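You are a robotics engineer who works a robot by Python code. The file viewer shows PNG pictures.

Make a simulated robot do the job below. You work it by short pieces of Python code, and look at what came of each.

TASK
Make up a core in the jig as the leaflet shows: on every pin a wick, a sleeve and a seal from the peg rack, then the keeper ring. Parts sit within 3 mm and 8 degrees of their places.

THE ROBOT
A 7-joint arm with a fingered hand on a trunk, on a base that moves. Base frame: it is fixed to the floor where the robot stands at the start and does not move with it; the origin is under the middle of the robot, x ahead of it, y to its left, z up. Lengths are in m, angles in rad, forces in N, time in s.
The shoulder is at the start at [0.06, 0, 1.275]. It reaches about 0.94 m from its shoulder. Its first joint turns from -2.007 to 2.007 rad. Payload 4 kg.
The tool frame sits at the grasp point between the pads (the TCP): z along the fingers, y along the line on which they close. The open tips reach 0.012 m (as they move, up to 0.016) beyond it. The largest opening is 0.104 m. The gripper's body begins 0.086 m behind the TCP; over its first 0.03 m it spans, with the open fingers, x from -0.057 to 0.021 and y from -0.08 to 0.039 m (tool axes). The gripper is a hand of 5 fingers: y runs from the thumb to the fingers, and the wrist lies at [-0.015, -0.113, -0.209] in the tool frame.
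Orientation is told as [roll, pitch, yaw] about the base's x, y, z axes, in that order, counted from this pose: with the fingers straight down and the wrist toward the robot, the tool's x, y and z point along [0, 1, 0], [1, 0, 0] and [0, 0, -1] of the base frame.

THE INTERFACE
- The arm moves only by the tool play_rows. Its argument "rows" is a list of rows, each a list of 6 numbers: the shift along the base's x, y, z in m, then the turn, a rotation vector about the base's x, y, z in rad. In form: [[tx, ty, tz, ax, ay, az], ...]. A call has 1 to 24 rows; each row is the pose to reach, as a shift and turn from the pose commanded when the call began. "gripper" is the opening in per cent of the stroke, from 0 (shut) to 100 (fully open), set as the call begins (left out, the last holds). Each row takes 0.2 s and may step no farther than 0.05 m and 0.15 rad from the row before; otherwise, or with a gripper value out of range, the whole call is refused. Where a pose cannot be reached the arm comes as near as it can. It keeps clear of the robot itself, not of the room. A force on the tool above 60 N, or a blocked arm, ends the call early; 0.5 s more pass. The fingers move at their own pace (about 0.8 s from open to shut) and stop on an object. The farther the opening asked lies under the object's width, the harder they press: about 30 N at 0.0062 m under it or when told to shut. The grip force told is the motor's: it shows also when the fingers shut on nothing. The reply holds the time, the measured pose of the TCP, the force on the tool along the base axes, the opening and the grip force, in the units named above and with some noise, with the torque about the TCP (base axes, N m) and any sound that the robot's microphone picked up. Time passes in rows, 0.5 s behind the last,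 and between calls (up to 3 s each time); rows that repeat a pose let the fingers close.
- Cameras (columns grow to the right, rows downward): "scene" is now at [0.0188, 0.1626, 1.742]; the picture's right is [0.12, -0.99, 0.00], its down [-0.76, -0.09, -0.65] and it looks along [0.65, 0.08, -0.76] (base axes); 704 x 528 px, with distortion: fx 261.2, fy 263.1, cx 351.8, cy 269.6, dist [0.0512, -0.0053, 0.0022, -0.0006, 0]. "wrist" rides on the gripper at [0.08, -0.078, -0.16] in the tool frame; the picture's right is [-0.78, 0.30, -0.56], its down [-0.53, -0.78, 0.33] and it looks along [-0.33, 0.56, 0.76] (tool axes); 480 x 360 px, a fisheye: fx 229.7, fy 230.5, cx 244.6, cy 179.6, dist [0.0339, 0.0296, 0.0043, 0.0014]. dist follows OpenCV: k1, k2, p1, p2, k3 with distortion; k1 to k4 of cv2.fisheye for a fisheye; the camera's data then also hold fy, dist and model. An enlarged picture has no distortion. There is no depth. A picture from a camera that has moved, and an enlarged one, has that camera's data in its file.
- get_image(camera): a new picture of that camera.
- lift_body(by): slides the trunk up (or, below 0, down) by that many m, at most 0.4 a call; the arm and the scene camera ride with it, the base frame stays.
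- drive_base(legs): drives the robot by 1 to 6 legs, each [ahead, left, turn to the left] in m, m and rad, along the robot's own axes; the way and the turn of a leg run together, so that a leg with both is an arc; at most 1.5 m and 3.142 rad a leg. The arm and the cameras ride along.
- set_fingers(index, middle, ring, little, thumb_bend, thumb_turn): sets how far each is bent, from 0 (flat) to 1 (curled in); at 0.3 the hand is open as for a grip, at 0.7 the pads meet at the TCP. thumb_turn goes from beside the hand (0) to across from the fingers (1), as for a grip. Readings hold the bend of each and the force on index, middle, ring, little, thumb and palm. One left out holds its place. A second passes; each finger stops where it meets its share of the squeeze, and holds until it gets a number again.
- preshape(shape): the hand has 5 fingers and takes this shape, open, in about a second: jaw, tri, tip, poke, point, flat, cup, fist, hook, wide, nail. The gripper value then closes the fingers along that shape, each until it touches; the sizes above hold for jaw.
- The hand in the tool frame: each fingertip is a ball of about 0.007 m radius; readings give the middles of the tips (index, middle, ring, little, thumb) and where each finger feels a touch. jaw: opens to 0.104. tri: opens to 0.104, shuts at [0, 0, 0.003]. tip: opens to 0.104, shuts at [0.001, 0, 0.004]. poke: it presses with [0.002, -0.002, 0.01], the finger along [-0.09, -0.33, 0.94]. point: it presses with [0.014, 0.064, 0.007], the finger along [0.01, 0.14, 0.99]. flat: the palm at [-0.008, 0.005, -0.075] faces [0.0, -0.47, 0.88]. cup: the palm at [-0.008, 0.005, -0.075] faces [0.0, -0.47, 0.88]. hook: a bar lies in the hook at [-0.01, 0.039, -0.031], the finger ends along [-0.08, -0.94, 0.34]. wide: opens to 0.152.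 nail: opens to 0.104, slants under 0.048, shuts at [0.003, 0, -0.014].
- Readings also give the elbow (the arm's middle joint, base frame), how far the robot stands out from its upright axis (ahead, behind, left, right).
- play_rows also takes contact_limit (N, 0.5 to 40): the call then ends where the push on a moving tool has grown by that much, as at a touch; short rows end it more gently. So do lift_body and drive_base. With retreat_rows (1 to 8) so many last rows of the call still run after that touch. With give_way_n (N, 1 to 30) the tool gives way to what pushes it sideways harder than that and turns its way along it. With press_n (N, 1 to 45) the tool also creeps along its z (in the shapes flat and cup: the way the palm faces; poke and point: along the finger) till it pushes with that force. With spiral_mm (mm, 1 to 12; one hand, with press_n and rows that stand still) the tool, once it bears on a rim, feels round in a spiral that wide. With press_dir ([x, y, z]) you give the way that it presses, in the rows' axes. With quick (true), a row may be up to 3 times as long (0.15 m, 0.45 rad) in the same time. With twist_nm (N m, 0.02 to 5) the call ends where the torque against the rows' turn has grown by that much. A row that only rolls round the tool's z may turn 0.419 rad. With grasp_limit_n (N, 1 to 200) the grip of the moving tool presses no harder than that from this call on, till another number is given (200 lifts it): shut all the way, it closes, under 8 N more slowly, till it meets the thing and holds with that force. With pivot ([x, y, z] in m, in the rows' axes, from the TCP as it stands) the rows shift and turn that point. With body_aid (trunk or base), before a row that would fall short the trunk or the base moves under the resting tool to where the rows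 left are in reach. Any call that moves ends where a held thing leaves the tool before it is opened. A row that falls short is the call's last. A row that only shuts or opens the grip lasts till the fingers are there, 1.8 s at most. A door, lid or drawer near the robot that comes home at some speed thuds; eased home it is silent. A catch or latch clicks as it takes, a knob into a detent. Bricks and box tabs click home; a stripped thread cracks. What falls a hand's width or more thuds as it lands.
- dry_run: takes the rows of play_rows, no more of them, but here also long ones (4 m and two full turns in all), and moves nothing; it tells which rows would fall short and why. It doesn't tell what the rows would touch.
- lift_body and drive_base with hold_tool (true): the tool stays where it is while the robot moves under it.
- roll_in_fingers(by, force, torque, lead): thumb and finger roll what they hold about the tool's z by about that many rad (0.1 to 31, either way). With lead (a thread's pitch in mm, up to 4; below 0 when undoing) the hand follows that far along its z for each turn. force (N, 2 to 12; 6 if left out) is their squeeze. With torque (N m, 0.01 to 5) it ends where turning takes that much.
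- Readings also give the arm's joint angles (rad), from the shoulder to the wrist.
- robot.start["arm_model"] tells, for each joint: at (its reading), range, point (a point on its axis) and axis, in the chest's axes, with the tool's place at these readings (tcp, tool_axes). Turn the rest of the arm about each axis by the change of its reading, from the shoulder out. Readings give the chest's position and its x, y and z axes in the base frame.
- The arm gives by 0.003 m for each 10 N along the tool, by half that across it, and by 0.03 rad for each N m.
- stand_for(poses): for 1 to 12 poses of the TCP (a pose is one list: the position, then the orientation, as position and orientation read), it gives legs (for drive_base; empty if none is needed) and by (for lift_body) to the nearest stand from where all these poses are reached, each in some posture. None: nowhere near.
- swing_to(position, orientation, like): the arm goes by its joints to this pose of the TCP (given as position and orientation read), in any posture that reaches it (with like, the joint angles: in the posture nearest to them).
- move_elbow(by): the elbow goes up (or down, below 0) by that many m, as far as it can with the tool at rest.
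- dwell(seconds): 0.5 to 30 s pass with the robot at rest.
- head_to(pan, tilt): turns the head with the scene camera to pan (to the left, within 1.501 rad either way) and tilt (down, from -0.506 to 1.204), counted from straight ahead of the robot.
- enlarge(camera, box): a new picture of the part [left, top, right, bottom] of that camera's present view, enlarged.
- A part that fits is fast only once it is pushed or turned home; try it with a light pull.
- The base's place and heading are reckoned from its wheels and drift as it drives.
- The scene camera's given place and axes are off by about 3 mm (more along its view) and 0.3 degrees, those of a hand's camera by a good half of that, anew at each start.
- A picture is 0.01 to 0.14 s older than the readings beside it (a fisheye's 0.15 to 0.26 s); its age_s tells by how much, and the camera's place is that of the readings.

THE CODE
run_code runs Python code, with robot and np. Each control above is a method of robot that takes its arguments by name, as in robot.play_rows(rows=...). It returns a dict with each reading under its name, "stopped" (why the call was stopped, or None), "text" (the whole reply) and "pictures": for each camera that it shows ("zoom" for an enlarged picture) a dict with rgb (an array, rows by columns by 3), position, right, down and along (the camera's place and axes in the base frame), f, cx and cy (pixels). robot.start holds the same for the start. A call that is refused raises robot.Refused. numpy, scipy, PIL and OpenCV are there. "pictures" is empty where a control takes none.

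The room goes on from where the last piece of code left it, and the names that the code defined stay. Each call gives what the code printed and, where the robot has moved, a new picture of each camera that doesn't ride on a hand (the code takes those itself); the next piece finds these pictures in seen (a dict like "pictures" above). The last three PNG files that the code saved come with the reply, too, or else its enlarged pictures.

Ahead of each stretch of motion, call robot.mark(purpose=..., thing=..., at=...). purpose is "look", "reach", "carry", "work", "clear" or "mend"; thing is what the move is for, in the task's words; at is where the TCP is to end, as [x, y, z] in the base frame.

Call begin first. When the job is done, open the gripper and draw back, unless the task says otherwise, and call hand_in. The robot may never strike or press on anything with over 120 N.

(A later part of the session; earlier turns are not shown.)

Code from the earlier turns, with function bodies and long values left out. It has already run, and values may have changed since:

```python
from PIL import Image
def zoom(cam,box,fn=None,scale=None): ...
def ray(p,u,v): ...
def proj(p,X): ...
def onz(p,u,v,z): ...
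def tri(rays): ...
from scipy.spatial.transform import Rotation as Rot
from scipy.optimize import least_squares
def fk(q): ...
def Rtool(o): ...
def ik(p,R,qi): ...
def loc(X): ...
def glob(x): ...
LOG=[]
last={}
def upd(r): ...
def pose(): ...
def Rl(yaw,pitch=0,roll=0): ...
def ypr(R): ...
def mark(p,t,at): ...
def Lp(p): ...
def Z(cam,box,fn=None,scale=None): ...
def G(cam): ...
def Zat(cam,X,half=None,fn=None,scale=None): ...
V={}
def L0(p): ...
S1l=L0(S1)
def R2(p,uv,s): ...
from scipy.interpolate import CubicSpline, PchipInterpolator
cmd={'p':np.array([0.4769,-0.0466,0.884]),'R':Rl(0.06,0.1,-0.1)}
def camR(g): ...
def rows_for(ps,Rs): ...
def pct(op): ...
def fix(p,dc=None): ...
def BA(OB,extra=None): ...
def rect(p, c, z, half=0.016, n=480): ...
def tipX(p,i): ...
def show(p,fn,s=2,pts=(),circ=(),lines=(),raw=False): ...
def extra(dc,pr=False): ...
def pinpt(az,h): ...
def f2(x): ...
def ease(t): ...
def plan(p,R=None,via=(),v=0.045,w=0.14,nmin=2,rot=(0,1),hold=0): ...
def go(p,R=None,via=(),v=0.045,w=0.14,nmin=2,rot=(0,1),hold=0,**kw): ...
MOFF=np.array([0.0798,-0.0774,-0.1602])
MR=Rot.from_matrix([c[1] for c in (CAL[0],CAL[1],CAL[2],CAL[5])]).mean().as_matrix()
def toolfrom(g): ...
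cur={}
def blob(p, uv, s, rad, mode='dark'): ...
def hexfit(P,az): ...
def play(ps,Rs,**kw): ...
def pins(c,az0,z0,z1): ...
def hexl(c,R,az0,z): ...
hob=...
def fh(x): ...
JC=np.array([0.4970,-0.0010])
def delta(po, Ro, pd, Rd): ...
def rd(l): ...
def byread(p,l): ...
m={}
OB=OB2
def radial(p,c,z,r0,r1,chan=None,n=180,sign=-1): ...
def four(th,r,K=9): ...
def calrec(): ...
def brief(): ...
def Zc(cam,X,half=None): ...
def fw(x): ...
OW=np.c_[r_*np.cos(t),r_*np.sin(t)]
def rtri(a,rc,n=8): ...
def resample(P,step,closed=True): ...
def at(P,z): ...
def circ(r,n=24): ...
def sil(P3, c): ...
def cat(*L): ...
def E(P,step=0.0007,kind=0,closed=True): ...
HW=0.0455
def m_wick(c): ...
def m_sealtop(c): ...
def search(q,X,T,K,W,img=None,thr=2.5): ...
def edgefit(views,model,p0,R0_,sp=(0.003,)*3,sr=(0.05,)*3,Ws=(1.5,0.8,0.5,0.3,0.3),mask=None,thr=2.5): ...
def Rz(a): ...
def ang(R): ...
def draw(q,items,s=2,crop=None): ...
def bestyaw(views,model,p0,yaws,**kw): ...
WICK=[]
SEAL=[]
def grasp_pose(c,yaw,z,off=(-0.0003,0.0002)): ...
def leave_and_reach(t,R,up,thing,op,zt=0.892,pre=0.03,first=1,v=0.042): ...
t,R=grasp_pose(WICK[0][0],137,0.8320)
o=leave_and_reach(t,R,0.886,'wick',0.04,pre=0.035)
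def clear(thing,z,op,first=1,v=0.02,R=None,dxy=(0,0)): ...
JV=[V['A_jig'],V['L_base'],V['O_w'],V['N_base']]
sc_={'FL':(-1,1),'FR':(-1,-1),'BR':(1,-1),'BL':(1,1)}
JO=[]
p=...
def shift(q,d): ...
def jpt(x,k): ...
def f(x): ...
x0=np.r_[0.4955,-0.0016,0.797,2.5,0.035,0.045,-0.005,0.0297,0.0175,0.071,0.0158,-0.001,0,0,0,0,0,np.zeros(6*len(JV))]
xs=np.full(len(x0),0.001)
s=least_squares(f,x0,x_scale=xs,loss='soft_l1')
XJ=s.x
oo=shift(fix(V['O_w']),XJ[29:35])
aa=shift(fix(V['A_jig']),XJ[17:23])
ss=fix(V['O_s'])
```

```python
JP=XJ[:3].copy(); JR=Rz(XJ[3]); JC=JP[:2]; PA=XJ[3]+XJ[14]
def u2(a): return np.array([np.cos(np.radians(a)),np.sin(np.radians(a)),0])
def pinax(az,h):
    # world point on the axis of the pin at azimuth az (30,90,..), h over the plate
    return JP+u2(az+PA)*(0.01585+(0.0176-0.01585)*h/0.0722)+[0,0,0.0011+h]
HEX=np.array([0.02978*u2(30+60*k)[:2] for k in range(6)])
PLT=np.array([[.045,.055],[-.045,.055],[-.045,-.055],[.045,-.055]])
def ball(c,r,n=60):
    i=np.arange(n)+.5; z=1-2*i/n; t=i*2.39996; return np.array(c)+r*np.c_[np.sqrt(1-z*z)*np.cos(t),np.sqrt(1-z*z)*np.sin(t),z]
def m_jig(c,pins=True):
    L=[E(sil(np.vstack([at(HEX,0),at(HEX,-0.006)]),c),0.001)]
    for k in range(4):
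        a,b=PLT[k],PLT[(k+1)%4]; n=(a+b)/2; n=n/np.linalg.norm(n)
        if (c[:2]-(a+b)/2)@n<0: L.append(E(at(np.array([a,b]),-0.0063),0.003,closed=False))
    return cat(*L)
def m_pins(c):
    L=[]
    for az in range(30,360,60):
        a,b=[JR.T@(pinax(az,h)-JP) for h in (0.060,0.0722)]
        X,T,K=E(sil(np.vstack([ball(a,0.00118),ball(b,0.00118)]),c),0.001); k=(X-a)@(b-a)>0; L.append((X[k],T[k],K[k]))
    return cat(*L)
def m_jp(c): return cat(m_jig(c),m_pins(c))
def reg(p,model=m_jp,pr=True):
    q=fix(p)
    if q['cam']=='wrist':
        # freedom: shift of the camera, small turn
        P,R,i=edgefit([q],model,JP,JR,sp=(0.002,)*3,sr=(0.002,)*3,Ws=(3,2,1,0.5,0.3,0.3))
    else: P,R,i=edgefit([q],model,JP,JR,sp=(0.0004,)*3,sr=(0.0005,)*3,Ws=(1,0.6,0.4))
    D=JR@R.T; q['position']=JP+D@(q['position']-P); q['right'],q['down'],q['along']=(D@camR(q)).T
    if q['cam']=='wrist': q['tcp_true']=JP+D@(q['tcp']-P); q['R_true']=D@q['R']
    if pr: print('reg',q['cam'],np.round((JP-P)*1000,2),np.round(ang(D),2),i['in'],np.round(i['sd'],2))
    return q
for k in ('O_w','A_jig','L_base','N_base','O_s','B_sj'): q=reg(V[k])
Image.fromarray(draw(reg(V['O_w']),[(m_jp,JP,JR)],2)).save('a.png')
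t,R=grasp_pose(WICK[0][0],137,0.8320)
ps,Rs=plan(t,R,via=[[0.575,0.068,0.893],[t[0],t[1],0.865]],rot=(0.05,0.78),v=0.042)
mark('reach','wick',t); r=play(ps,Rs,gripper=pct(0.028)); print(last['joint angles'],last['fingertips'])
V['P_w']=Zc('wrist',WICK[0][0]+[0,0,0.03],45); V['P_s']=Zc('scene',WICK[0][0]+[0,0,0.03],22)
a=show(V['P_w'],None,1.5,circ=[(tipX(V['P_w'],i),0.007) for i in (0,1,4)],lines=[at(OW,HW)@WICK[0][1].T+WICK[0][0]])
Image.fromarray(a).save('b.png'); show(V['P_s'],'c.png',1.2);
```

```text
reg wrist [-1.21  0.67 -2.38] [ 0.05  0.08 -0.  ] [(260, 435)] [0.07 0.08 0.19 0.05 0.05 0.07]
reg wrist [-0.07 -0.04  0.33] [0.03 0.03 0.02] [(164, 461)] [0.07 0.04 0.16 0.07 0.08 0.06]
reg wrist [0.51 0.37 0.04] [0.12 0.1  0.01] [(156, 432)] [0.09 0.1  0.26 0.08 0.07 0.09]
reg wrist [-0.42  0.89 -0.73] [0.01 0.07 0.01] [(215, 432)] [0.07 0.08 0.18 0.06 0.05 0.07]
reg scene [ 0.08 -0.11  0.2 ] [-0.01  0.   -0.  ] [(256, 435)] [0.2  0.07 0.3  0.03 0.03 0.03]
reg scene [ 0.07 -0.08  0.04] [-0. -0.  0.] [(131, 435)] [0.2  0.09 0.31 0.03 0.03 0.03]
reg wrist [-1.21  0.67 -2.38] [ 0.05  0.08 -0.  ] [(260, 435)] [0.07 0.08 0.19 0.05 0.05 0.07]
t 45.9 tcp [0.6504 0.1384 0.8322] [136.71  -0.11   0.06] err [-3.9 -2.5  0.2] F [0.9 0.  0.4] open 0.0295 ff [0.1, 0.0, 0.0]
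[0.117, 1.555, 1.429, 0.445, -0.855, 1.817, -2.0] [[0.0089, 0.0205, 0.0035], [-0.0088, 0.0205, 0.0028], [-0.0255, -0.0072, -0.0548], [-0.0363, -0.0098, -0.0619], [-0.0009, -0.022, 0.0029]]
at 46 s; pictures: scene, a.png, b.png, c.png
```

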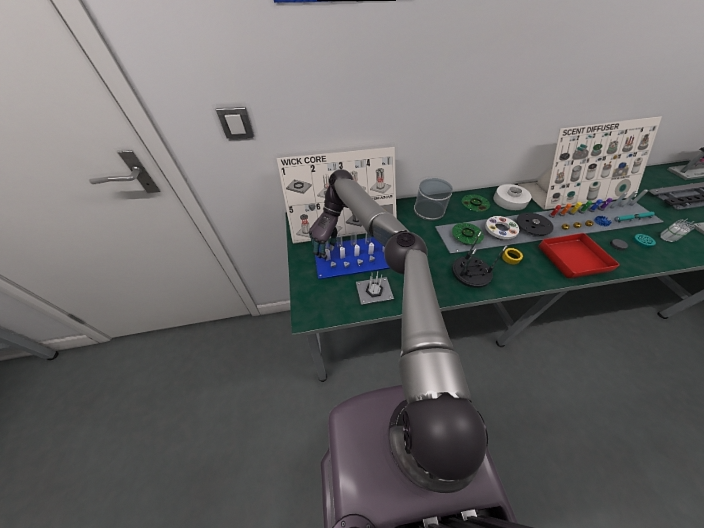

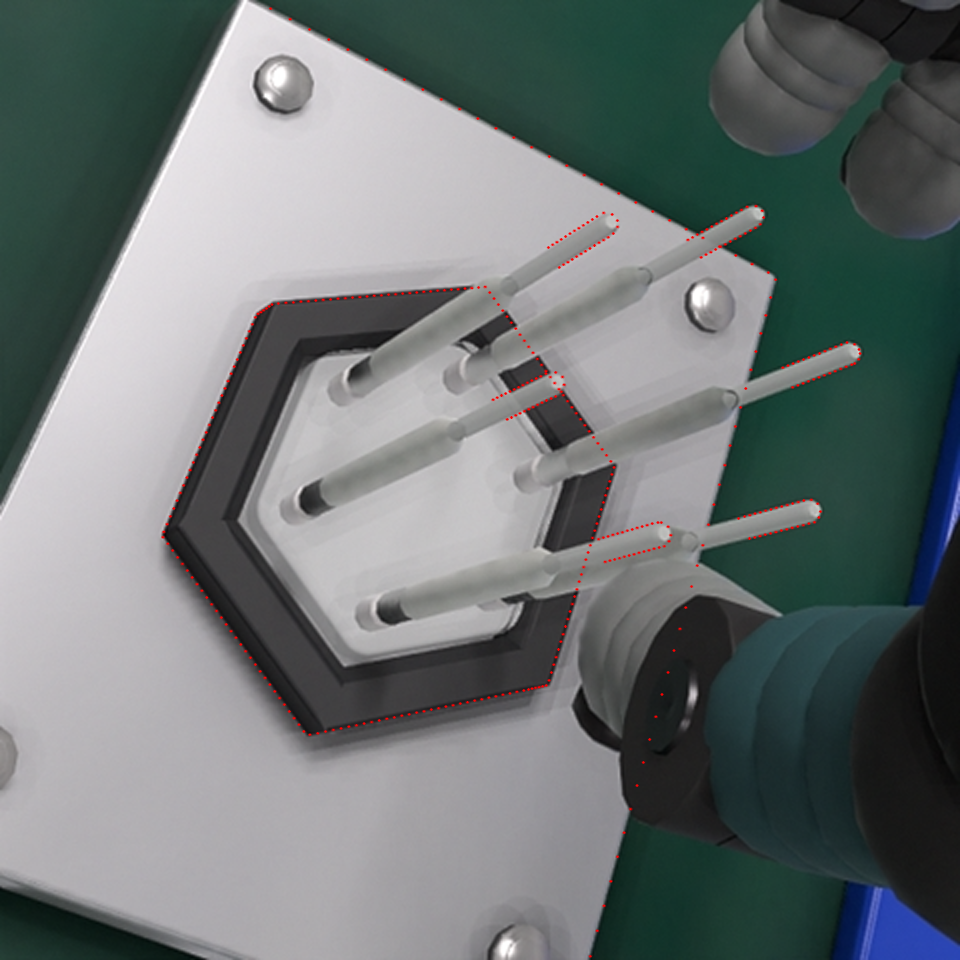

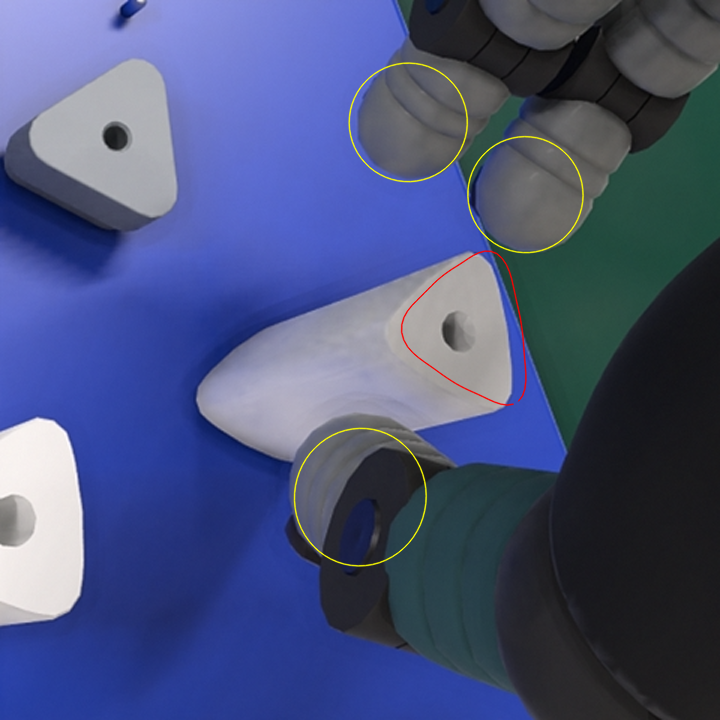

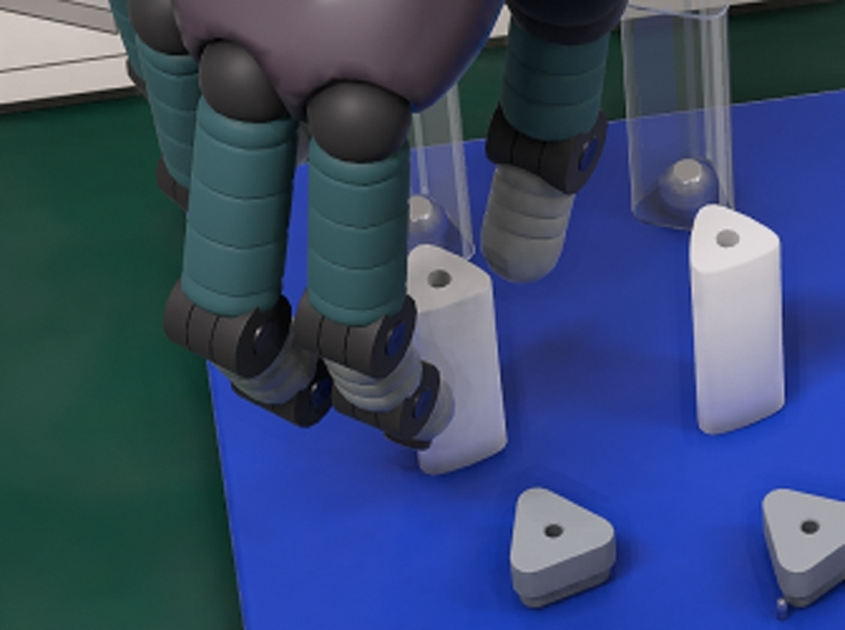

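```python
KEY='fingertips at the last pose, as now bent (base frame)'
def getcmd(n=6):
    out=[];rg=np.random.default_rng(0)
    tips=np.array(last['fingertips'])
    for i in range(n):
        d=rg.uniform(-0.002,0.002,3); r=robot.dry_run(rows=[[*map(float,d),0,0,0]])
        out.append(np.mean([loc(np.array(x)-d)-cmd['R']@t for x,t in zip(r[KEY],tips)],0))
    return np.mean(out,0)
print('cmd',cmd['p'],'dry',getcmd(),'read',cur['p'],'cam',toolfrom(G('wrist'))[0])
q=fix(V['P_w'])
def mask_f(q,X,r=0.0085):
    # drop points hidden by or near the fingertips
    ok=np.ones(len(X),bool); d=X-q['position']; d/=np.linalg.norm(d,axis=1)[:,None]
    for i,dirn,rr in ((0,(0,0.55,-0.83),r),(1,(0,0.55,-0.83),r),(4,(0,-0.3,-0.95),r+0.001)):
        for a in (0,0.007,0.014,0.021,0.03,0.04):
            c=q['tcp']+q['R']@(q['tips'][i]+a*np.array(dirn))-q['position']
            perp=np.linalg.norm(np.cross(d,c),axis=1); ok&=~((perp<rr+0.06*a)&(d@c<np.linalg.norm(X-q['position'],axis=1)+0.004))
    return ok
p,R,i=edgefit([q],m_wick,*WICK[0],sp=(.003,)*3,sr=(.003,.003,.05),Ws=(3,2,1,.5,.3,.3),mask=mask_f); print(p-WICK[0][0],ang(R),i)
print('wick top in tool',q['R'].T@(p+R@[0,0,HW]-q['tcp']))
p2,R2_,i=edgefit([q],m_sealtop,*SEAL[0],sp=(.003,)*3,sr=(.003,.003,.05),Ws=(3,2,1,.5,.3,.3)); print(p2-SEAL[0][0],ang(R2_),i)
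Image.fromarray(draw(q,[(m_wick,p,R),(m_sealtop,p2,R2_)],2)).save('a.png')
```

```text
cmd [0.6543 0.1408 0.832 ] dry [0.6518 0.1395 0.8319] read [0.6504 0.1384 0.8322] cam [0.651  0.1401 0.832 ]
[-0.0002 -0.0033  0.0015] [-0.024   0.0295 18.4004] {'in': [(155, 179)], 'sd': array([0.0477, 0.3542, 0.5667, 0.1598, 0.0871, 0.5752]), 'cost': np.float64(4.903237408149936)}
wick top in tool [-0.0023 -0.003  -0.0039]
[-0.001  -0.0011 -0.0012] [ 0.0016 -0.0085 19.022 ] {'in': [(102, 109)], 'sd': array([0.1339, 0.3885, 0.7436, 0.1701, 0.1703, 0.4641]), 'cost': np.float64(2.7143913810666542)}
at 46 s; pictures: scene, a.png
```

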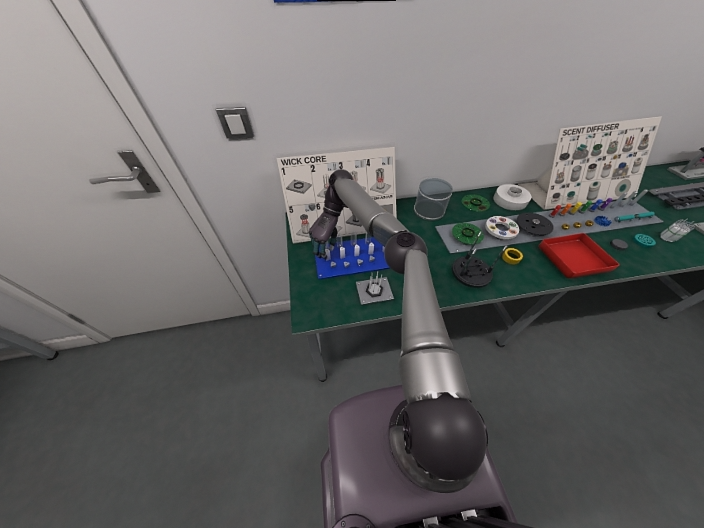

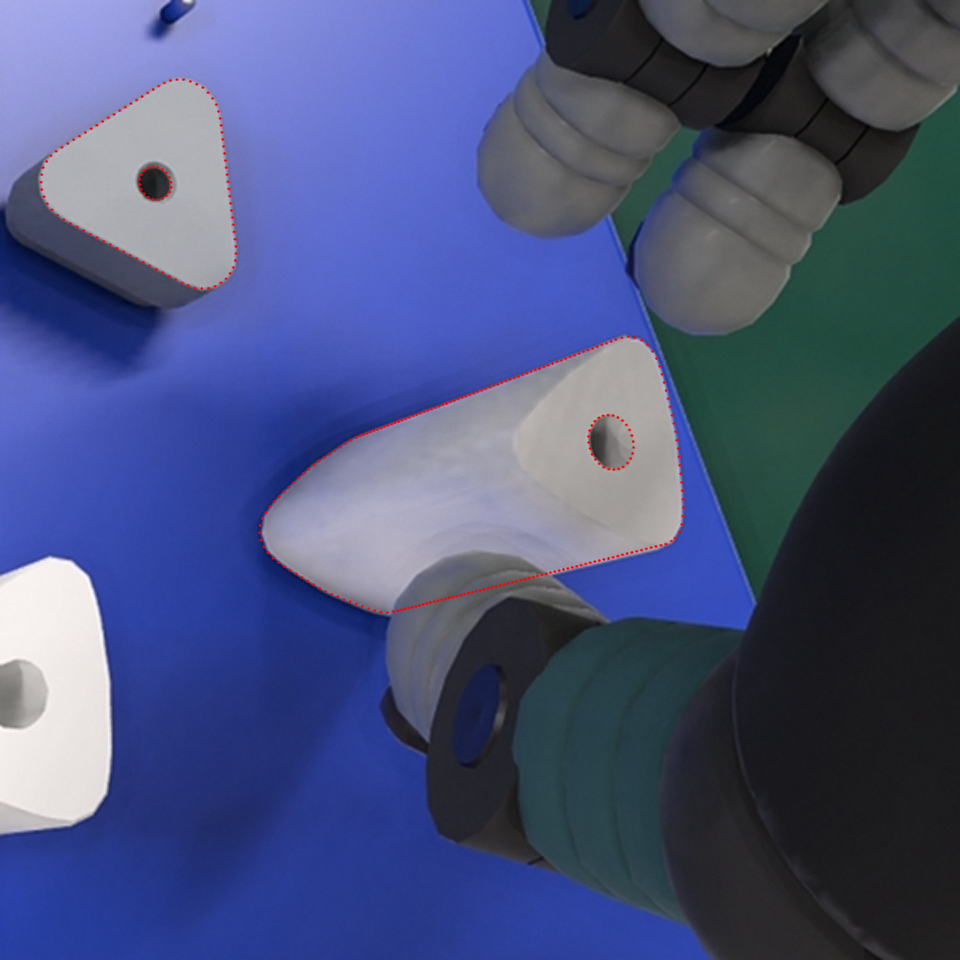

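```python
cmd['p']=getcmd(12)
def play(ps,Rs,**kw):
    r=upd(robot.play_rows(rows=rows_for(ps,Rs),**kw)); calrec()
    cmd['p'],Rn=np.array(ps[-1]),Rs[-1]
    if r['stopped']:
        print('STOPPED',r['stopped'])
        cmd['R']=cur['R'].copy() if 'measured one' in r['stopped'] else Rn
        cmd['p']=getcmd(12)
    else: cmd['R']=Rn
    brief()
    for l in r['text'].split('\n'):
        if any(w in l for w in ('sound','heard','click','thud','short','sank','went','touch:')): print('  >',l)
    return r
def Zc(cam,X,half=None):
    p=Zat(cam,X,half); p['cam']=cam; p['tcp'],p['R']=cmd['p'].copy(),cmd['R'].copy()
    if cam=='wrist': p['position']=cmd['p']+cmd['R']@MOFF; p['right'],p['down'],p['along']=(cmd['R']@MR).T
    return p
def plan(p,R=None,via=(),v=0.045,w=0.14,nmin=3,rot=(0,1),hold=0,tail=(0.5,0.14,0.015)):
    R=cmd['R'] if R is None else R
    W=np.array([cmd['p']]+[np.array(x,float) for x in via]+[np.array(p,float)])
    d=np.r_[0,np.cumsum(np.linalg.norm(np.diff(W,axis=0),axis=1)**0.7+1e-6)]; d/=d[-1]
    sp=PchipInterpolator(d,W); rv=Rot.from_matrix(R@cmd['R'].T).as_rotvec()
    for n in range(max(nmin,len(tail)+1),80):
        vel=np.ones(n); vel[0]=0.6; vel[n-len(tail):]=tail; s=np.cumsum(vel)/vel.sum()
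        ps=sp(s); a=np.clip((s-rot[0])/(rot[1]-rot[0]),0,1)
        if np.max(np.linalg.norm(np.diff(np.vstack([cmd['p'],ps]),axis=0),axis=1))<=v and np.max(np.diff(np.r_[0,a]))*np.linalg.norm(rv)<=w: break
    Rs=[Rot.from_rotvec(rv*x).as_matrix()@cmd['R'] for x in a]
    return list(ps)+[ps[-1]]*hold,Rs+[Rs[-1]]*hold
t,R=grasp_pose(WICK[0][0],137.5,0.8320)
mark('reach','wick',t)
r=play([t]*4,[R]*4,gripper=0,grasp_limit_n=4); print(last['fingertips'],last['finger_force'])
V['Q_w']=Zc('wrist',WICK[0][0]+[0,0,0.03],45); q=fix(V['Q_w'])
p,R,i=edgefit([q],m_wick,*WICK[0],sp=(.003,.003,.0003),sr=(.03,.03,.1),Ws=(3,2,1,.5,.3,.3),mask=mask_f); print(p-WICK[0][0],ang(R),i)
p2,R2_,i=edgefit([q],m_sealtop,*SEAL[0],sp=(.003,)*3,sr=(.003,.003,.05),Ws=(3,2,1,.5,.3,.3)); print(p2-SEAL[0][0],ang(R2_),i)
Image.fromarray(draw(q,[(m_wick,p,R)],2)).save('a.png')
```

```text
t 47.4 tcp [0.6535 0.1403 0.8308] [137.22  -0.06   0.  ] err [-0.8 -0.6 -1.2] F [-0.5 -0.  -0. ] open 0.0101 ff [1.3, 1.8, 2.5]
  > touch: [[0.0038, 0.0053, 0.0039], [-0.0053, 0.0067, 0.0025], -, -, [-0.0005, -0.0071, 0.0024]]
[[0.0085, 0.0073, 0.0043], [-0.0096, 0.0092, 0.0038], [-0.0251, -0.0069, -0.0571], [-0.0365, -0.0086, -0.0632], [-0.0007, -0.0138, 0.0024]] 3.9
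[ 0.0016 -0.0002 -0.    ] [-0.0248  0.1672 20.4583] {'in': [(112, 123)], 'sd': array([0.0483, 0.1659, 0.2917, 0.1884, 0.1336, 0.6159]), 'cost': np.float64(2.607923981288856)}
[ 0.0003  0.0014 -0.0016] [-0.0049 -0.009  19.3767] {'in': [(99, 109)], 'sd': array([0.1546, 0.4046, 0.7702, 0.1702, 0.1703, 0.4676]), 'cost': np.float64(2.9153924702067715)}
at 47 s; pictures: scene, a.png
```

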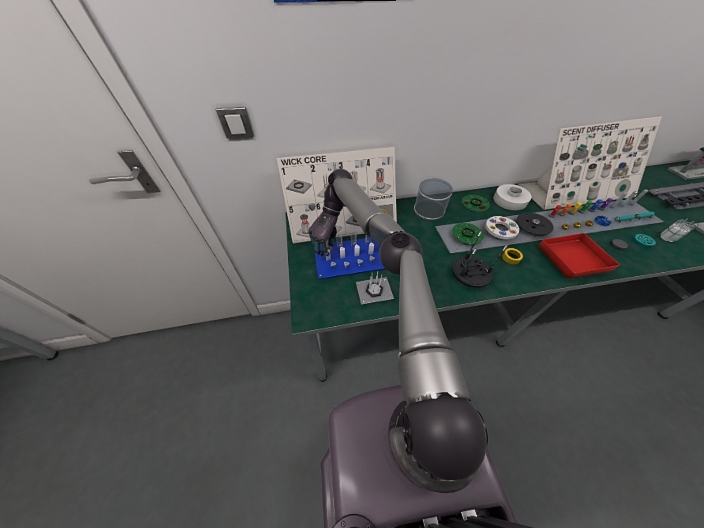

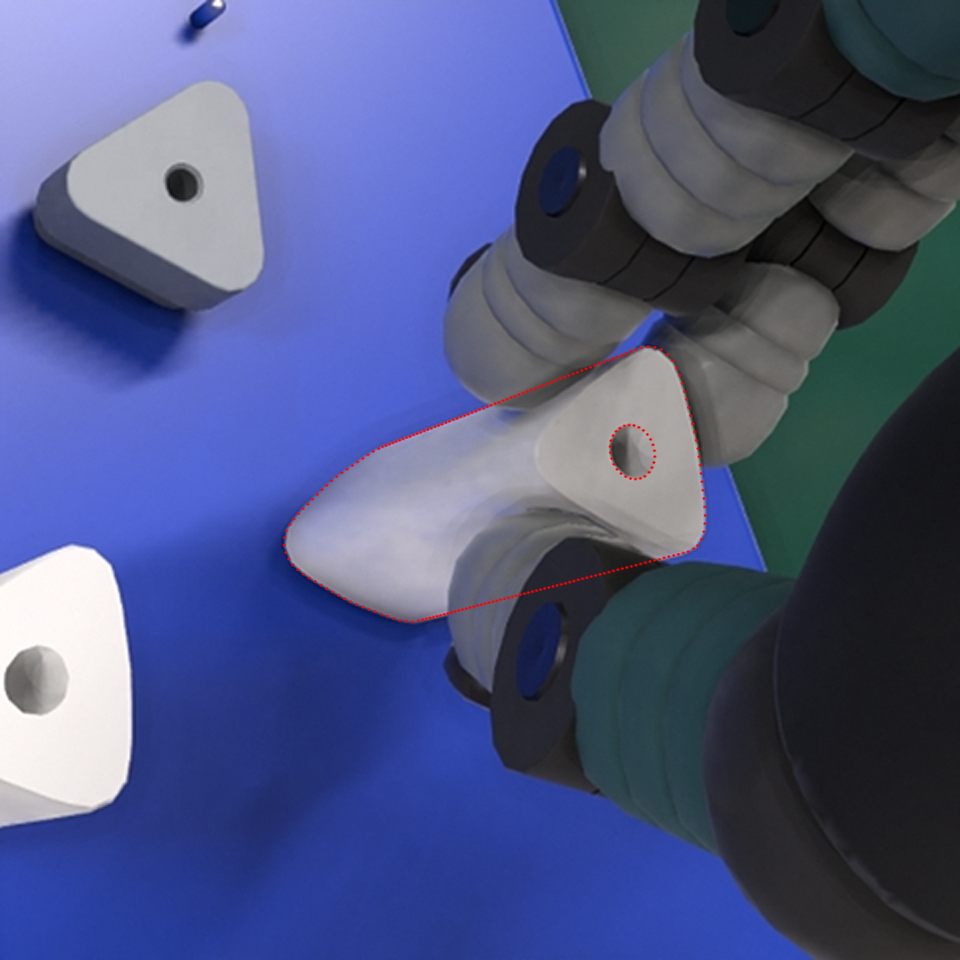

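```python
def inhand(q,p,R): return q['R'].T@(p-q['tcp']), q['R'].T@R
def pinpose(az,h,apex):
    a,b=pinax(az,0),pinax(az,0.0722); d=(b-a)/np.linalg.norm(b-a)
    v=np.cross([0,0,1],d); return pinax(az,h),Rot.from_rotvec(v).as_matrix()@Rz(apex)
def tool_for(IH,po,Ro):
    R=Ro@IH[1].T; return po-R@IH[0],R
def apex_for(az,near):
    a=az+PA+180; return a+120*round((near-a)/120)
HTIP=0.0734
IH=inhand(q,p,R@Rz(120)); print(IH[0],ang(Rl(0)@IH[1]))
az=30; apex=apex_for(az,92)
t,Rt=tool_for(IH,*pinpose(az,HTIP+0.003,apex)); print(t,ypr(Rt))
def carry(t,Rt,thing,lift,zt,v=0.036,**kw):
    p0=cmd['p']; mid=(p0+t)/2
    ps,Rs=plan(t,Rt,via=[[p0[0],p0[1],p0[2]+lift*0.5],[p0[0],p0[1],p0[2]+lift],[mid[0],mid[1],zt],[t[0],t[1],t[2]+0.008]],v=v,rot=(0.3,0.9))
    d=robot.dry_run(rows=rows_for(ps,Rs))['text']
    if not d.startswith('every'): print(d); return None
    mark('carry',thing,t); return play(ps,Rs,**kw)
r=carry(t,Rt,'wick',0.035,t[2]+0.012)
def look(az,h,hw=48):
    X=pinax(az,h); c=(X+JP)/2
    return Zc('wrist',c+[0,0,0.005],hw),Zc('scene',c+[0,0,0.015],28)
w_,s_=look(az,0.085); V['R_w'],V['R_s']=w_,s_
qw,qs=reg(w_),reg(s_)
po,Ro=qw['tcp_true']+qw['R_true']@IH[0],qw['R_true']@IH[1]
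for q_ in (qw,qs): q_['tcp'],q_['R']=qw['tcp_true'],qw['R_true']
p,R,i=edgefit([qw,qs],m_wick,po,Ro,sp=(.002,)*3,sr=(.03,.03,.05),Ws=(2,1,.5,.3,.3),mask=mask_f)
pd,Rd=pinpose(az,HTIP+0.003,apex); print('off',(p-pd)*1000,ang(R@Rd.T),i,'moved in hand',(p-po)*1000)
Image.fromarray(draw(qw,[(m_wick,p,R),(m_pins,JP,JR)],2)).save('a.png'); Image.fromarray(draw(qs,[(m_wick,p,R),(m_pins,JP,JR)],1.6)).save('b.png')
```

```text
[-0.0012 -0.0011  0.043 ] [ 0.1572 -0.0621  2.9583]
[0.5096 0.0097 0.9177] [89.2548  0.8092  1.0048]
t 51.1 tcp [0.5098 0.0089 0.9184] [89.21  0.92  1.15] err [ 0.2 -0.7  0.7] F [ 0.2 -0.2 -0.8] open 0.0061 ff [1.6, 1.7, 3.0]
  > touch: [[0.0042, 0.0025, 0.0039], [-0.0034, 0.0049, 0.0019], -, -, [0.0011, -0.0066, 0.003]]
reg wrist [-0.51 -1.27  0.39] [0.1  0.1  0.02] [(232, 432)] [0.06 0.06 0.25 0.06 0.05 0.07]
reg scene [ 0.21 -0.14  0.19] [-0.01  0.   -0.  ] [(228, 435)] [0.21 0.07 0.3  0.03 0.03 0.03]
off [ 0.3134 -1.6593 -0.492 ] [-1.4535  1.3889 -1.8228] {'in': [(37, 95), (36, 141)], 'sd': array([0.203 , 0.1113, 0.296 , 0.2746, 0.2891, 1.6689]), 'cost': np.float64(3.5528509317592962)} moved in hand [ 0.6915 -0.2654 -0.8681]
at 51 s; pictures: scene, a.png, b.png
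```

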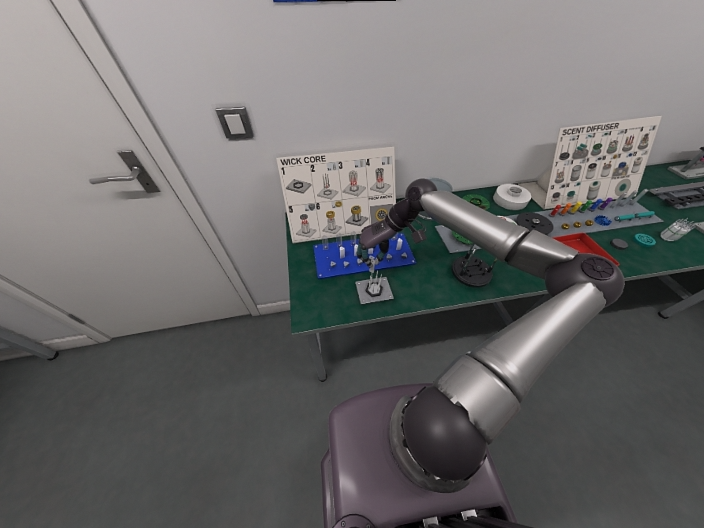

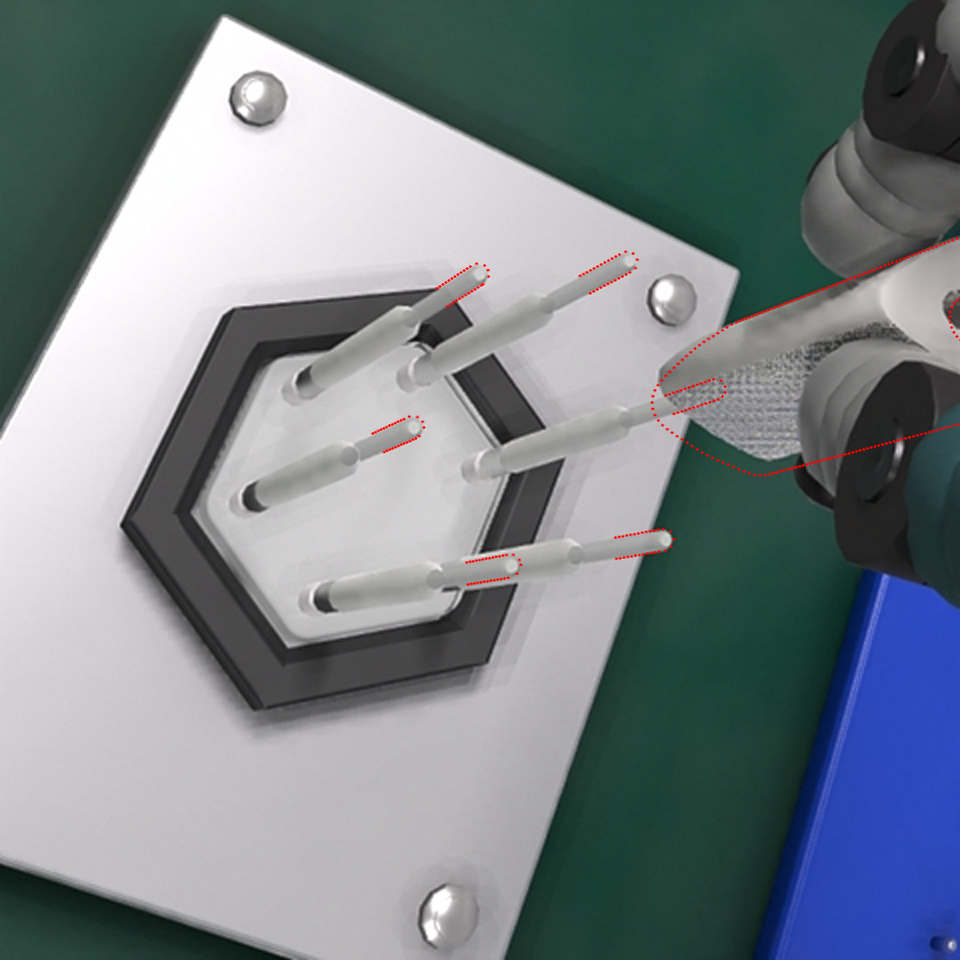

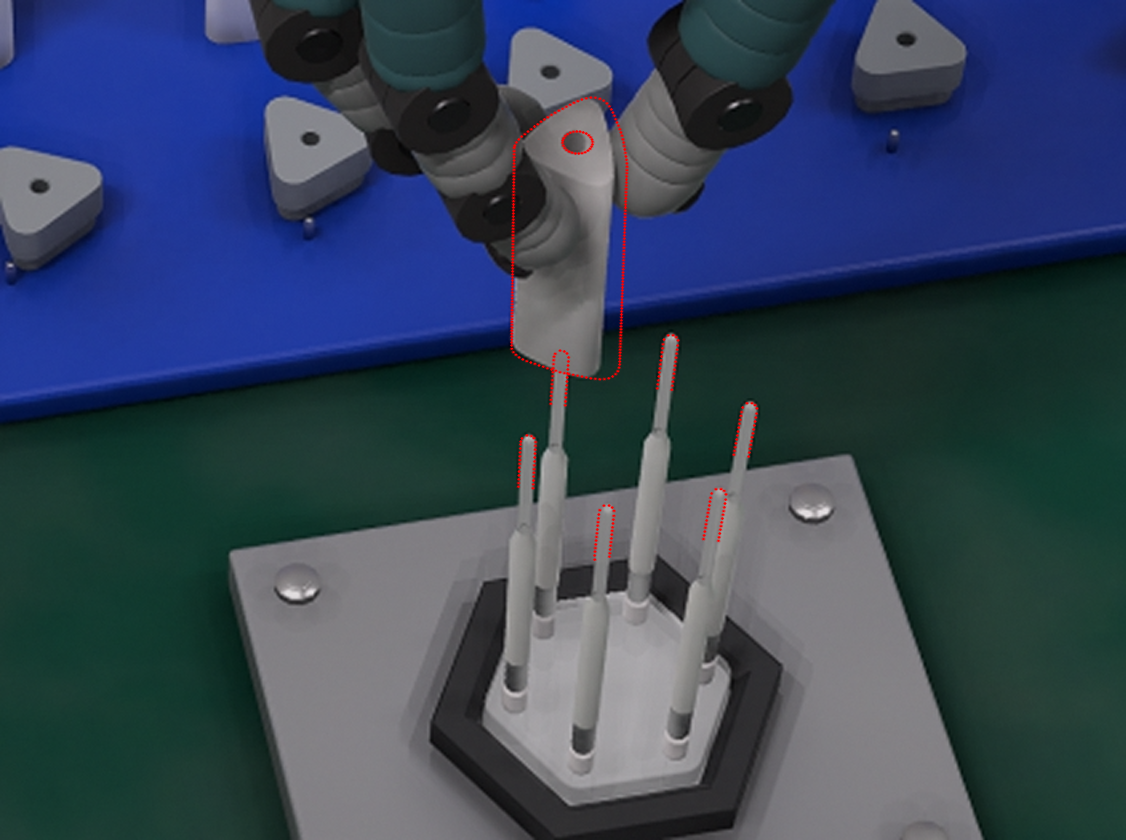

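```python
c=po+[0,0,0.022]
a=Zc('wrist',c,26); b=Zc('scene',c,14); V['R_w2'],V['R_s2']=a,b
def same(p,q):
    r=dict(p)
    for k in ('position','right','down','along','tcp','R'): r[k]=q[k]
    return r
qa,qb=same(a,qw),same(b,qs)
Image.fromarray(draw(qa,[],2)).save('a.png'); Image.fromarray(draw(qb,[],1.6)).save('b.png')
print(last['fingertips'])
```

```text
[[0.0085, 0.0073, 0.0043], [-0.0093, 0.0081, 0.0026], [-0.0253, -0.0047, -0.0615], [-0.0375, -0.0074, -0.0674], [0.0012, -0.0123, 0.0034]]
at 51 s; pictures: a.png, b.png
```

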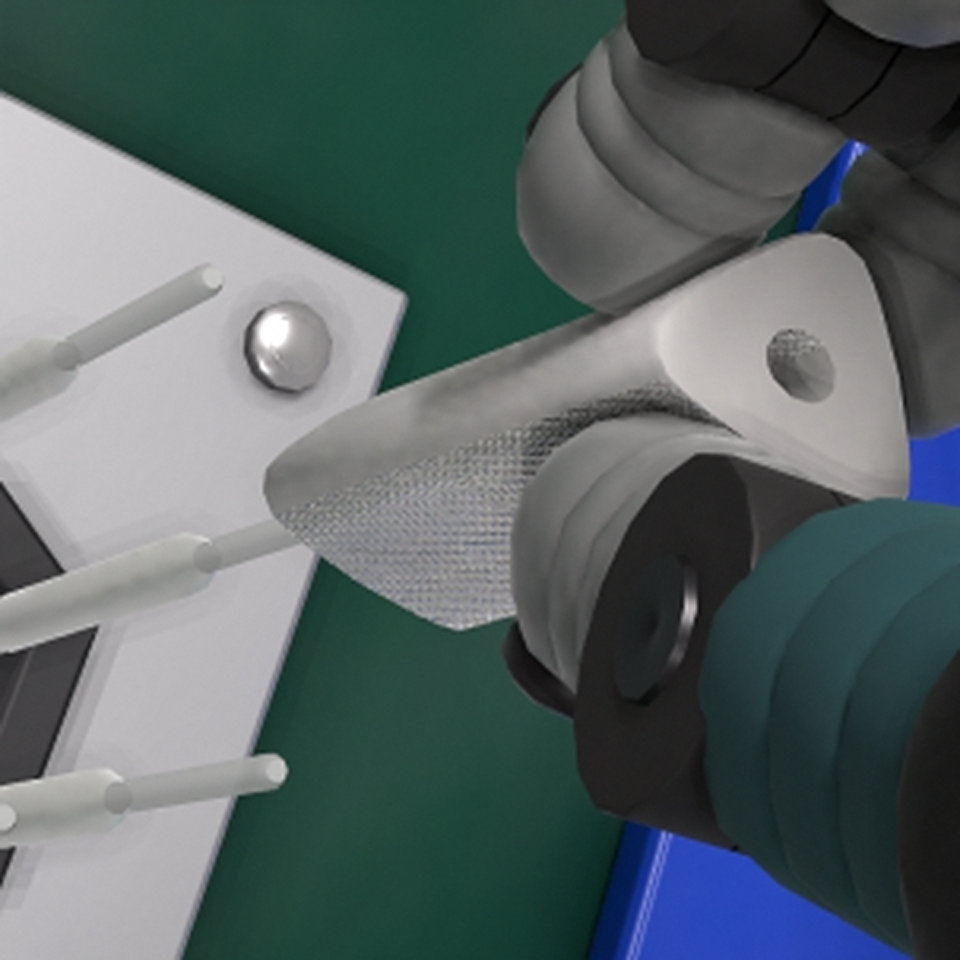

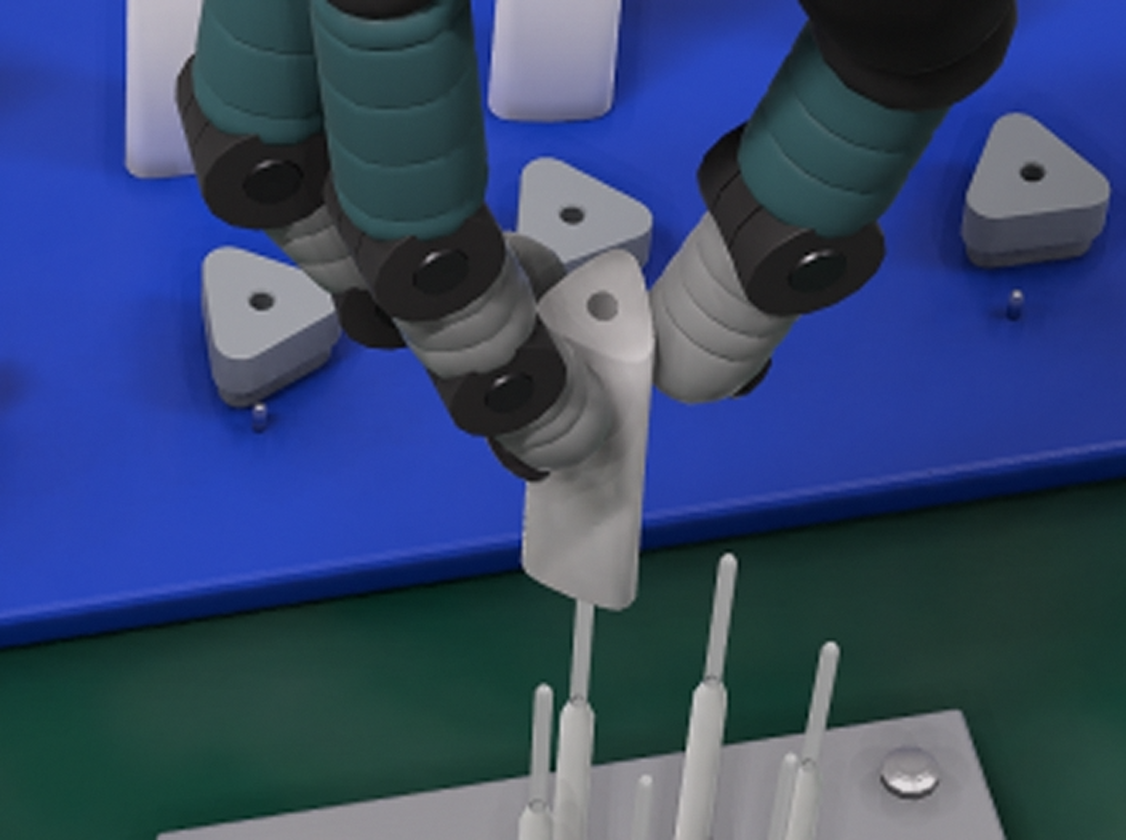

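```python
def mk_wick(a,b,H=HW):
    S=np.array([a,b])
    return lambda c: cat(E(sil(np.vstack([at(OW*S,0),at(OW*S,H)]),c)),E(at(circ(0.00225)*S,H),0.0005))
pd,Rd=pinpose(az,HTIP+0.003,apex)
for a_ in (0.78,0.82,0.86,0.90):
  for b_ in (1.0,1.04):
    p,R,i=edgefit([qa,qb],mk_wick(a_,b_),po,Ro,sp=(.002,)*3,sr=(.03,.03,.05),Ws=(2,1,.5,.3,.3),mask=mask_f)
    print(a_,b_,np.round((p-pd)*1000,2),np.round(ang(R@Rd.T),1),i['in'])
```

```text
0.78 1.0 [ 0.33  0.11 -1.04] [-0.2  0.5 -1.5] [(77, 94), (60, 151)]
0.78 1.04 [ 0.69  0.27 -1.38] [-0.1  0.3 -0.2] [(77, 96), (71, 154)]
0.82 1.0 [ 0.48  0.06 -1.21] [-0.4  0.4 -3.8] [(81, 95), (82, 153)]
0.82 1.04 [ 0.76  0.14 -1.41] [-0.3  0.3 -3. ] [(79, 95), (74, 152)]
0.86 1.0 [ 0.66  0.09 -1.33] [-0.4  0.2 -6.1] [(94, 94), (68, 153)]
0.86 1.04 [ 0.48 -0.33 -0.04] [-0.  -0.2 -5. ] [(91, 96), (29, 147)]
0.9 1.0 [ 0.16 -0.56  0.71] [ 0.2 -0.4 -7.7] [(79, 107), (36, 145)]
0.9 1.04 [ 0.71 -0.39  0.56] [ 1.5 -1.  -3.6] [(70, 105), (33, 143)]
at 51 s; pictures: none, as the robot has not moved
```

```python
def insert(az,q,p,R,apex,h0,h1,thing,step=0.005,lim=2.5,fine=0.004,**kw):
    # object now at (p,R) with the tool truly at q; line it up at height h0 and slide to h1 along the pin
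    IHn=inhand(q,p,R); e=cmd['p']-q['tcp']; D=cmd['R']@q['R'].T
    hs=[h0,h0-fine/2,h0-fine]; n=int(np.ceil((hs[-1]-h1)/step)); hs+=list(np.linspace(hs[-1],h1,n+1)[1:])
    T=[tool_for(IHn,*pinpose(az,h,apex)) for h in hs]
    mark('carry',thing,T[-1][0])
    return play([t+e for t,_ in T],[D@R_ for _,R_ in T],contact_limit=lim,**kw)
p,R,i=edgefit([qa,qb],mk_wick(0.83,1.01),po,Ro,sp=(.002,)*3,sr=(.03,.03,.05),Ws=(2,1,.5,.3,.3),mask=mask_f); print((p-pd)*1000,ang(R@Rd.T))
R=Rz(1.0)@R
r=insert(az,qa,p,R,apex,HTIP+0.0012,0.0425,'wick')
w_,s_=look(az,0.06); qw,qs=reg(w_),reg(s_)
Image.fromarray(np.hstack([draw(qw,[],1.5),draw(qs,[],1.372)[:720,120:840]])).save('a.png')
```

```text
[ 0.5571  0.0446 -1.3765] [-0.4816  0.4096 -4.0993]
t 53.4 tcp [0.5085 0.0081 0.8863] [92.19  0.46  0.63] err [ 0.5 -0.6  1.1] F [-0.8 -0.9  1.6] open 0.005 ff [1.2, 1.9, 3.3]
  > touch: [[0.0043, 0.0044, 0.0041], [-0.0046, 0.0054, 0.0023], -, -, [0.0007, -0.0059, 0.0029]]
reg wrist [-0.2   1.05  1.62] [ 0.11  0.1  -0.05] [(280, 433)] [0.05 0.06 0.2  0.06 0.06 0.08]
reg scene [ 0.3  -0.1   0.14] [-0.01  0.    0.  ] [(234, 435)] [0.2  0.07 0.3  0.03 0.03 0.03]
at 53 s; pictures: scene, a.png
```

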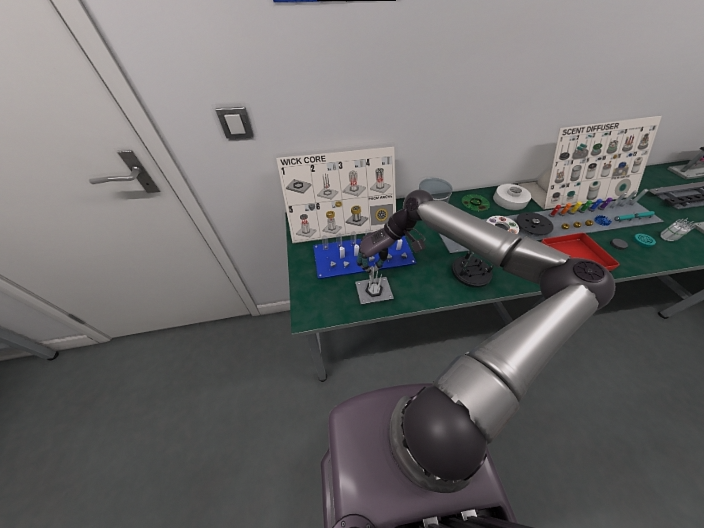

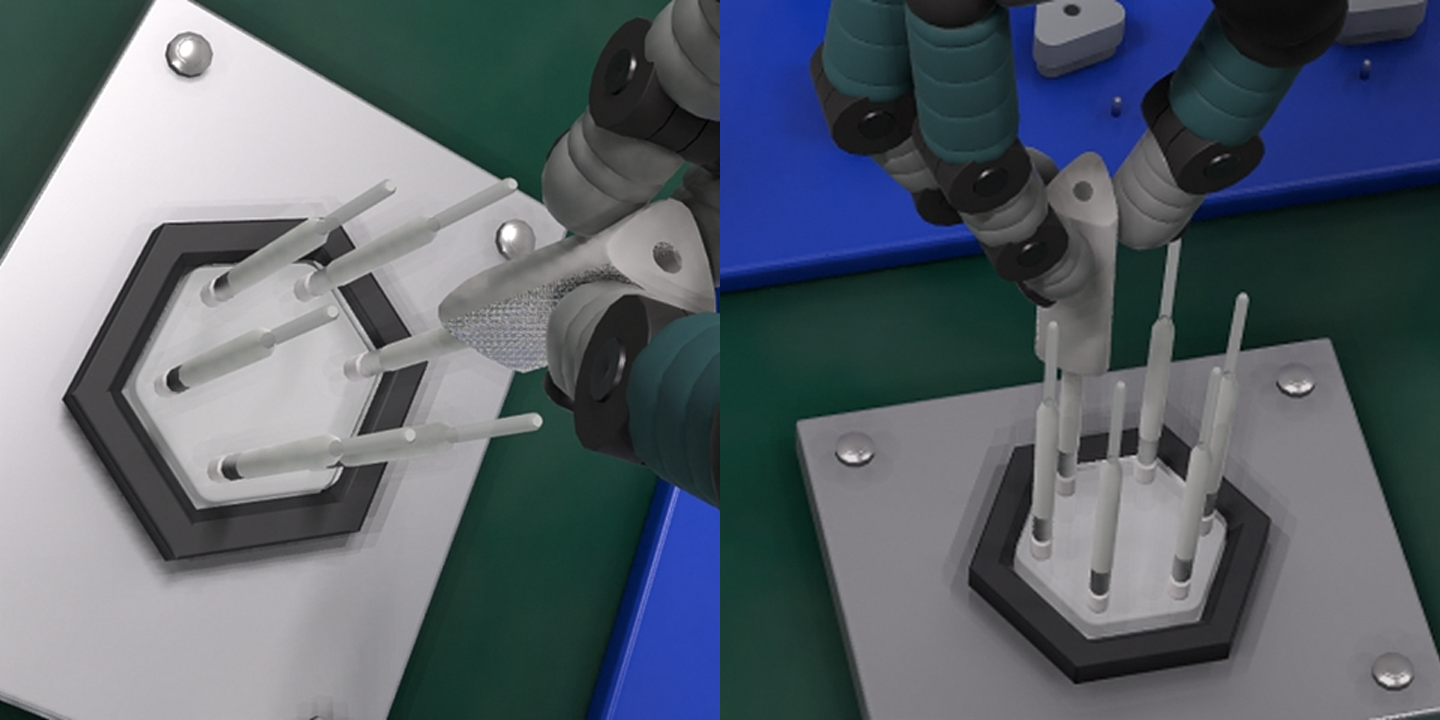

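```python
mark('clear','wick',cmd['p']+[0,0,0.002])
r=play([cmd['p'],cmd['p']+[0,0,0.001],cmd['p']+[0,0,0.002]],[cmd['R']]*3,gripper=pct(0.026))
def pair(qw,qs,items=(),fn='a.png'):
    Image.fromarray(np.hstack([draw(qw,items,1.5),draw(qs,items,1.372)[:720,120:840]])).save(fn)
w_,s_=look(az,0.06); qw,qs=reg(w_),reg(s_); pair(qw,qs)
```

```text
t 55.1 tcp [0.5084 0.0077 0.8868] [92.19  0.34  0.63] err [ 0.4 -1.  -0.4] F [0.1 0.1 0.2] open 0.0267 ff [0.1, 0.0, 0.0]
reg wrist [-0.71  0.35 -1.67] [ 0.05  0.05 -0.1 ] [(198, 433)] [0.06 0.07 0.23 0.06 0.06 0.07]
reg scene [ 0.25 -0.05  0.17] [-0.01  0.    0.  ] [(261, 435)] [0.2  0.07 0.3  0.03 0.03 0.03]
at 55 s; pictures: scene, a.png
```

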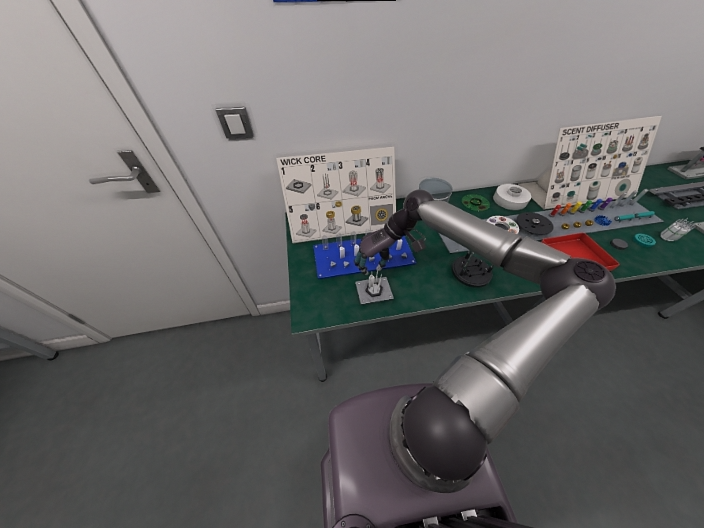

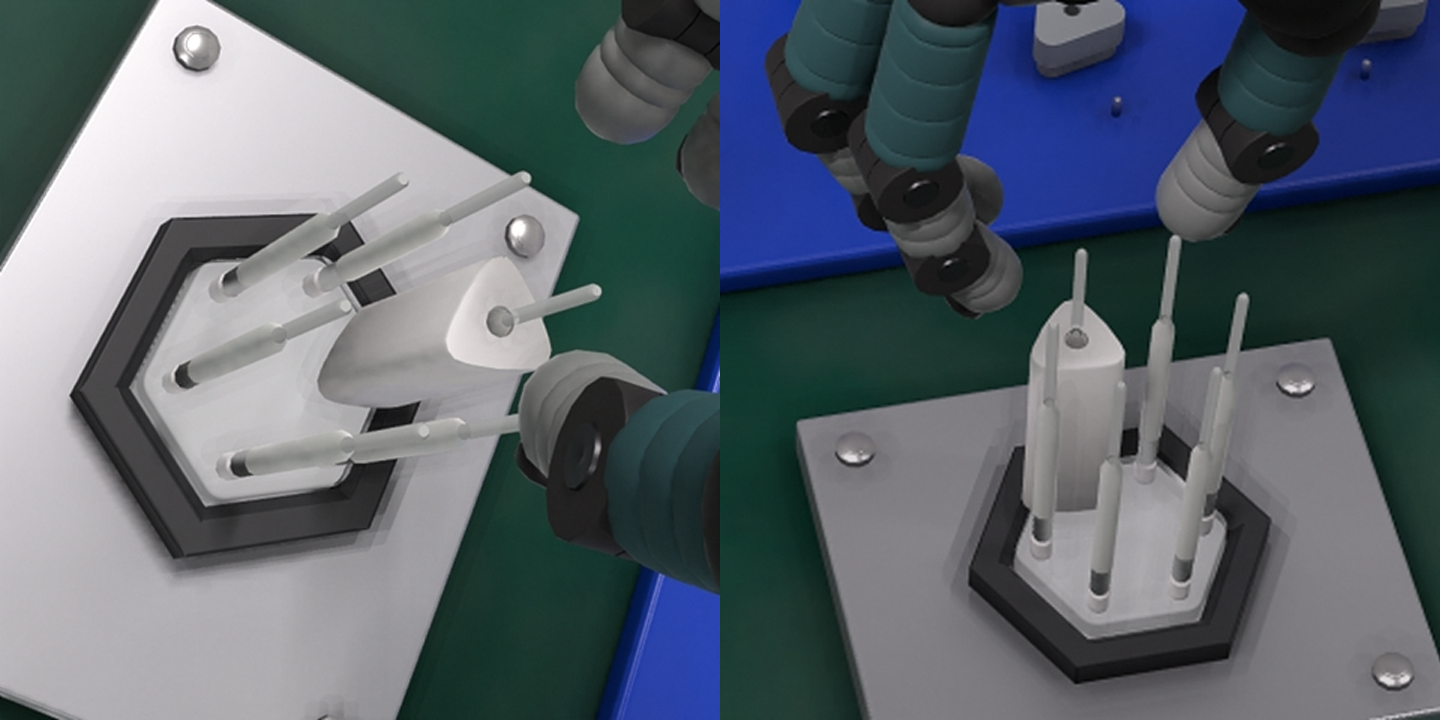

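```python
def m_wicktop(c): return cat(E(at(OW*1.01,HW)),E(at(circ(0.00225),HW),0.0005))
def fit_placed(views,az,model,h,near=92,yaws=(-40,-20,0,20,40),sz=0.002):
    apex=apex_for(az,near); pd,Rd=pinpose(az,h,apex)
    out=[edgefit(views,model,pd,Rd@Rz(a),sp=(.0006,.0006,sz),sr=(.01,.01,.3),Ws=(2,1,.5,.3,.3),thr=1.5) for a in yaws]
    p,R,i=max(out,key=lambda o:sum(x[0] for x in o[2]['in']))
    print('pin',az,'off',np.round((p-pd)*1000,2),'turn',np.round(ang(Rd.T@R),1),i['in']); return p,R
mw=mk_wick(1.01,1.01)
p,R=fit_placed([qw,qs],30,mw,0.0)
pair(qw,qs,[(mw,p,R)])
```

```text
pin 30 off [-0.01 -0.04  1.9 ] turn [-0.3  0.  21.6] [(158, 234), (153, 234)]
at 55 s; pictures: a.png
```

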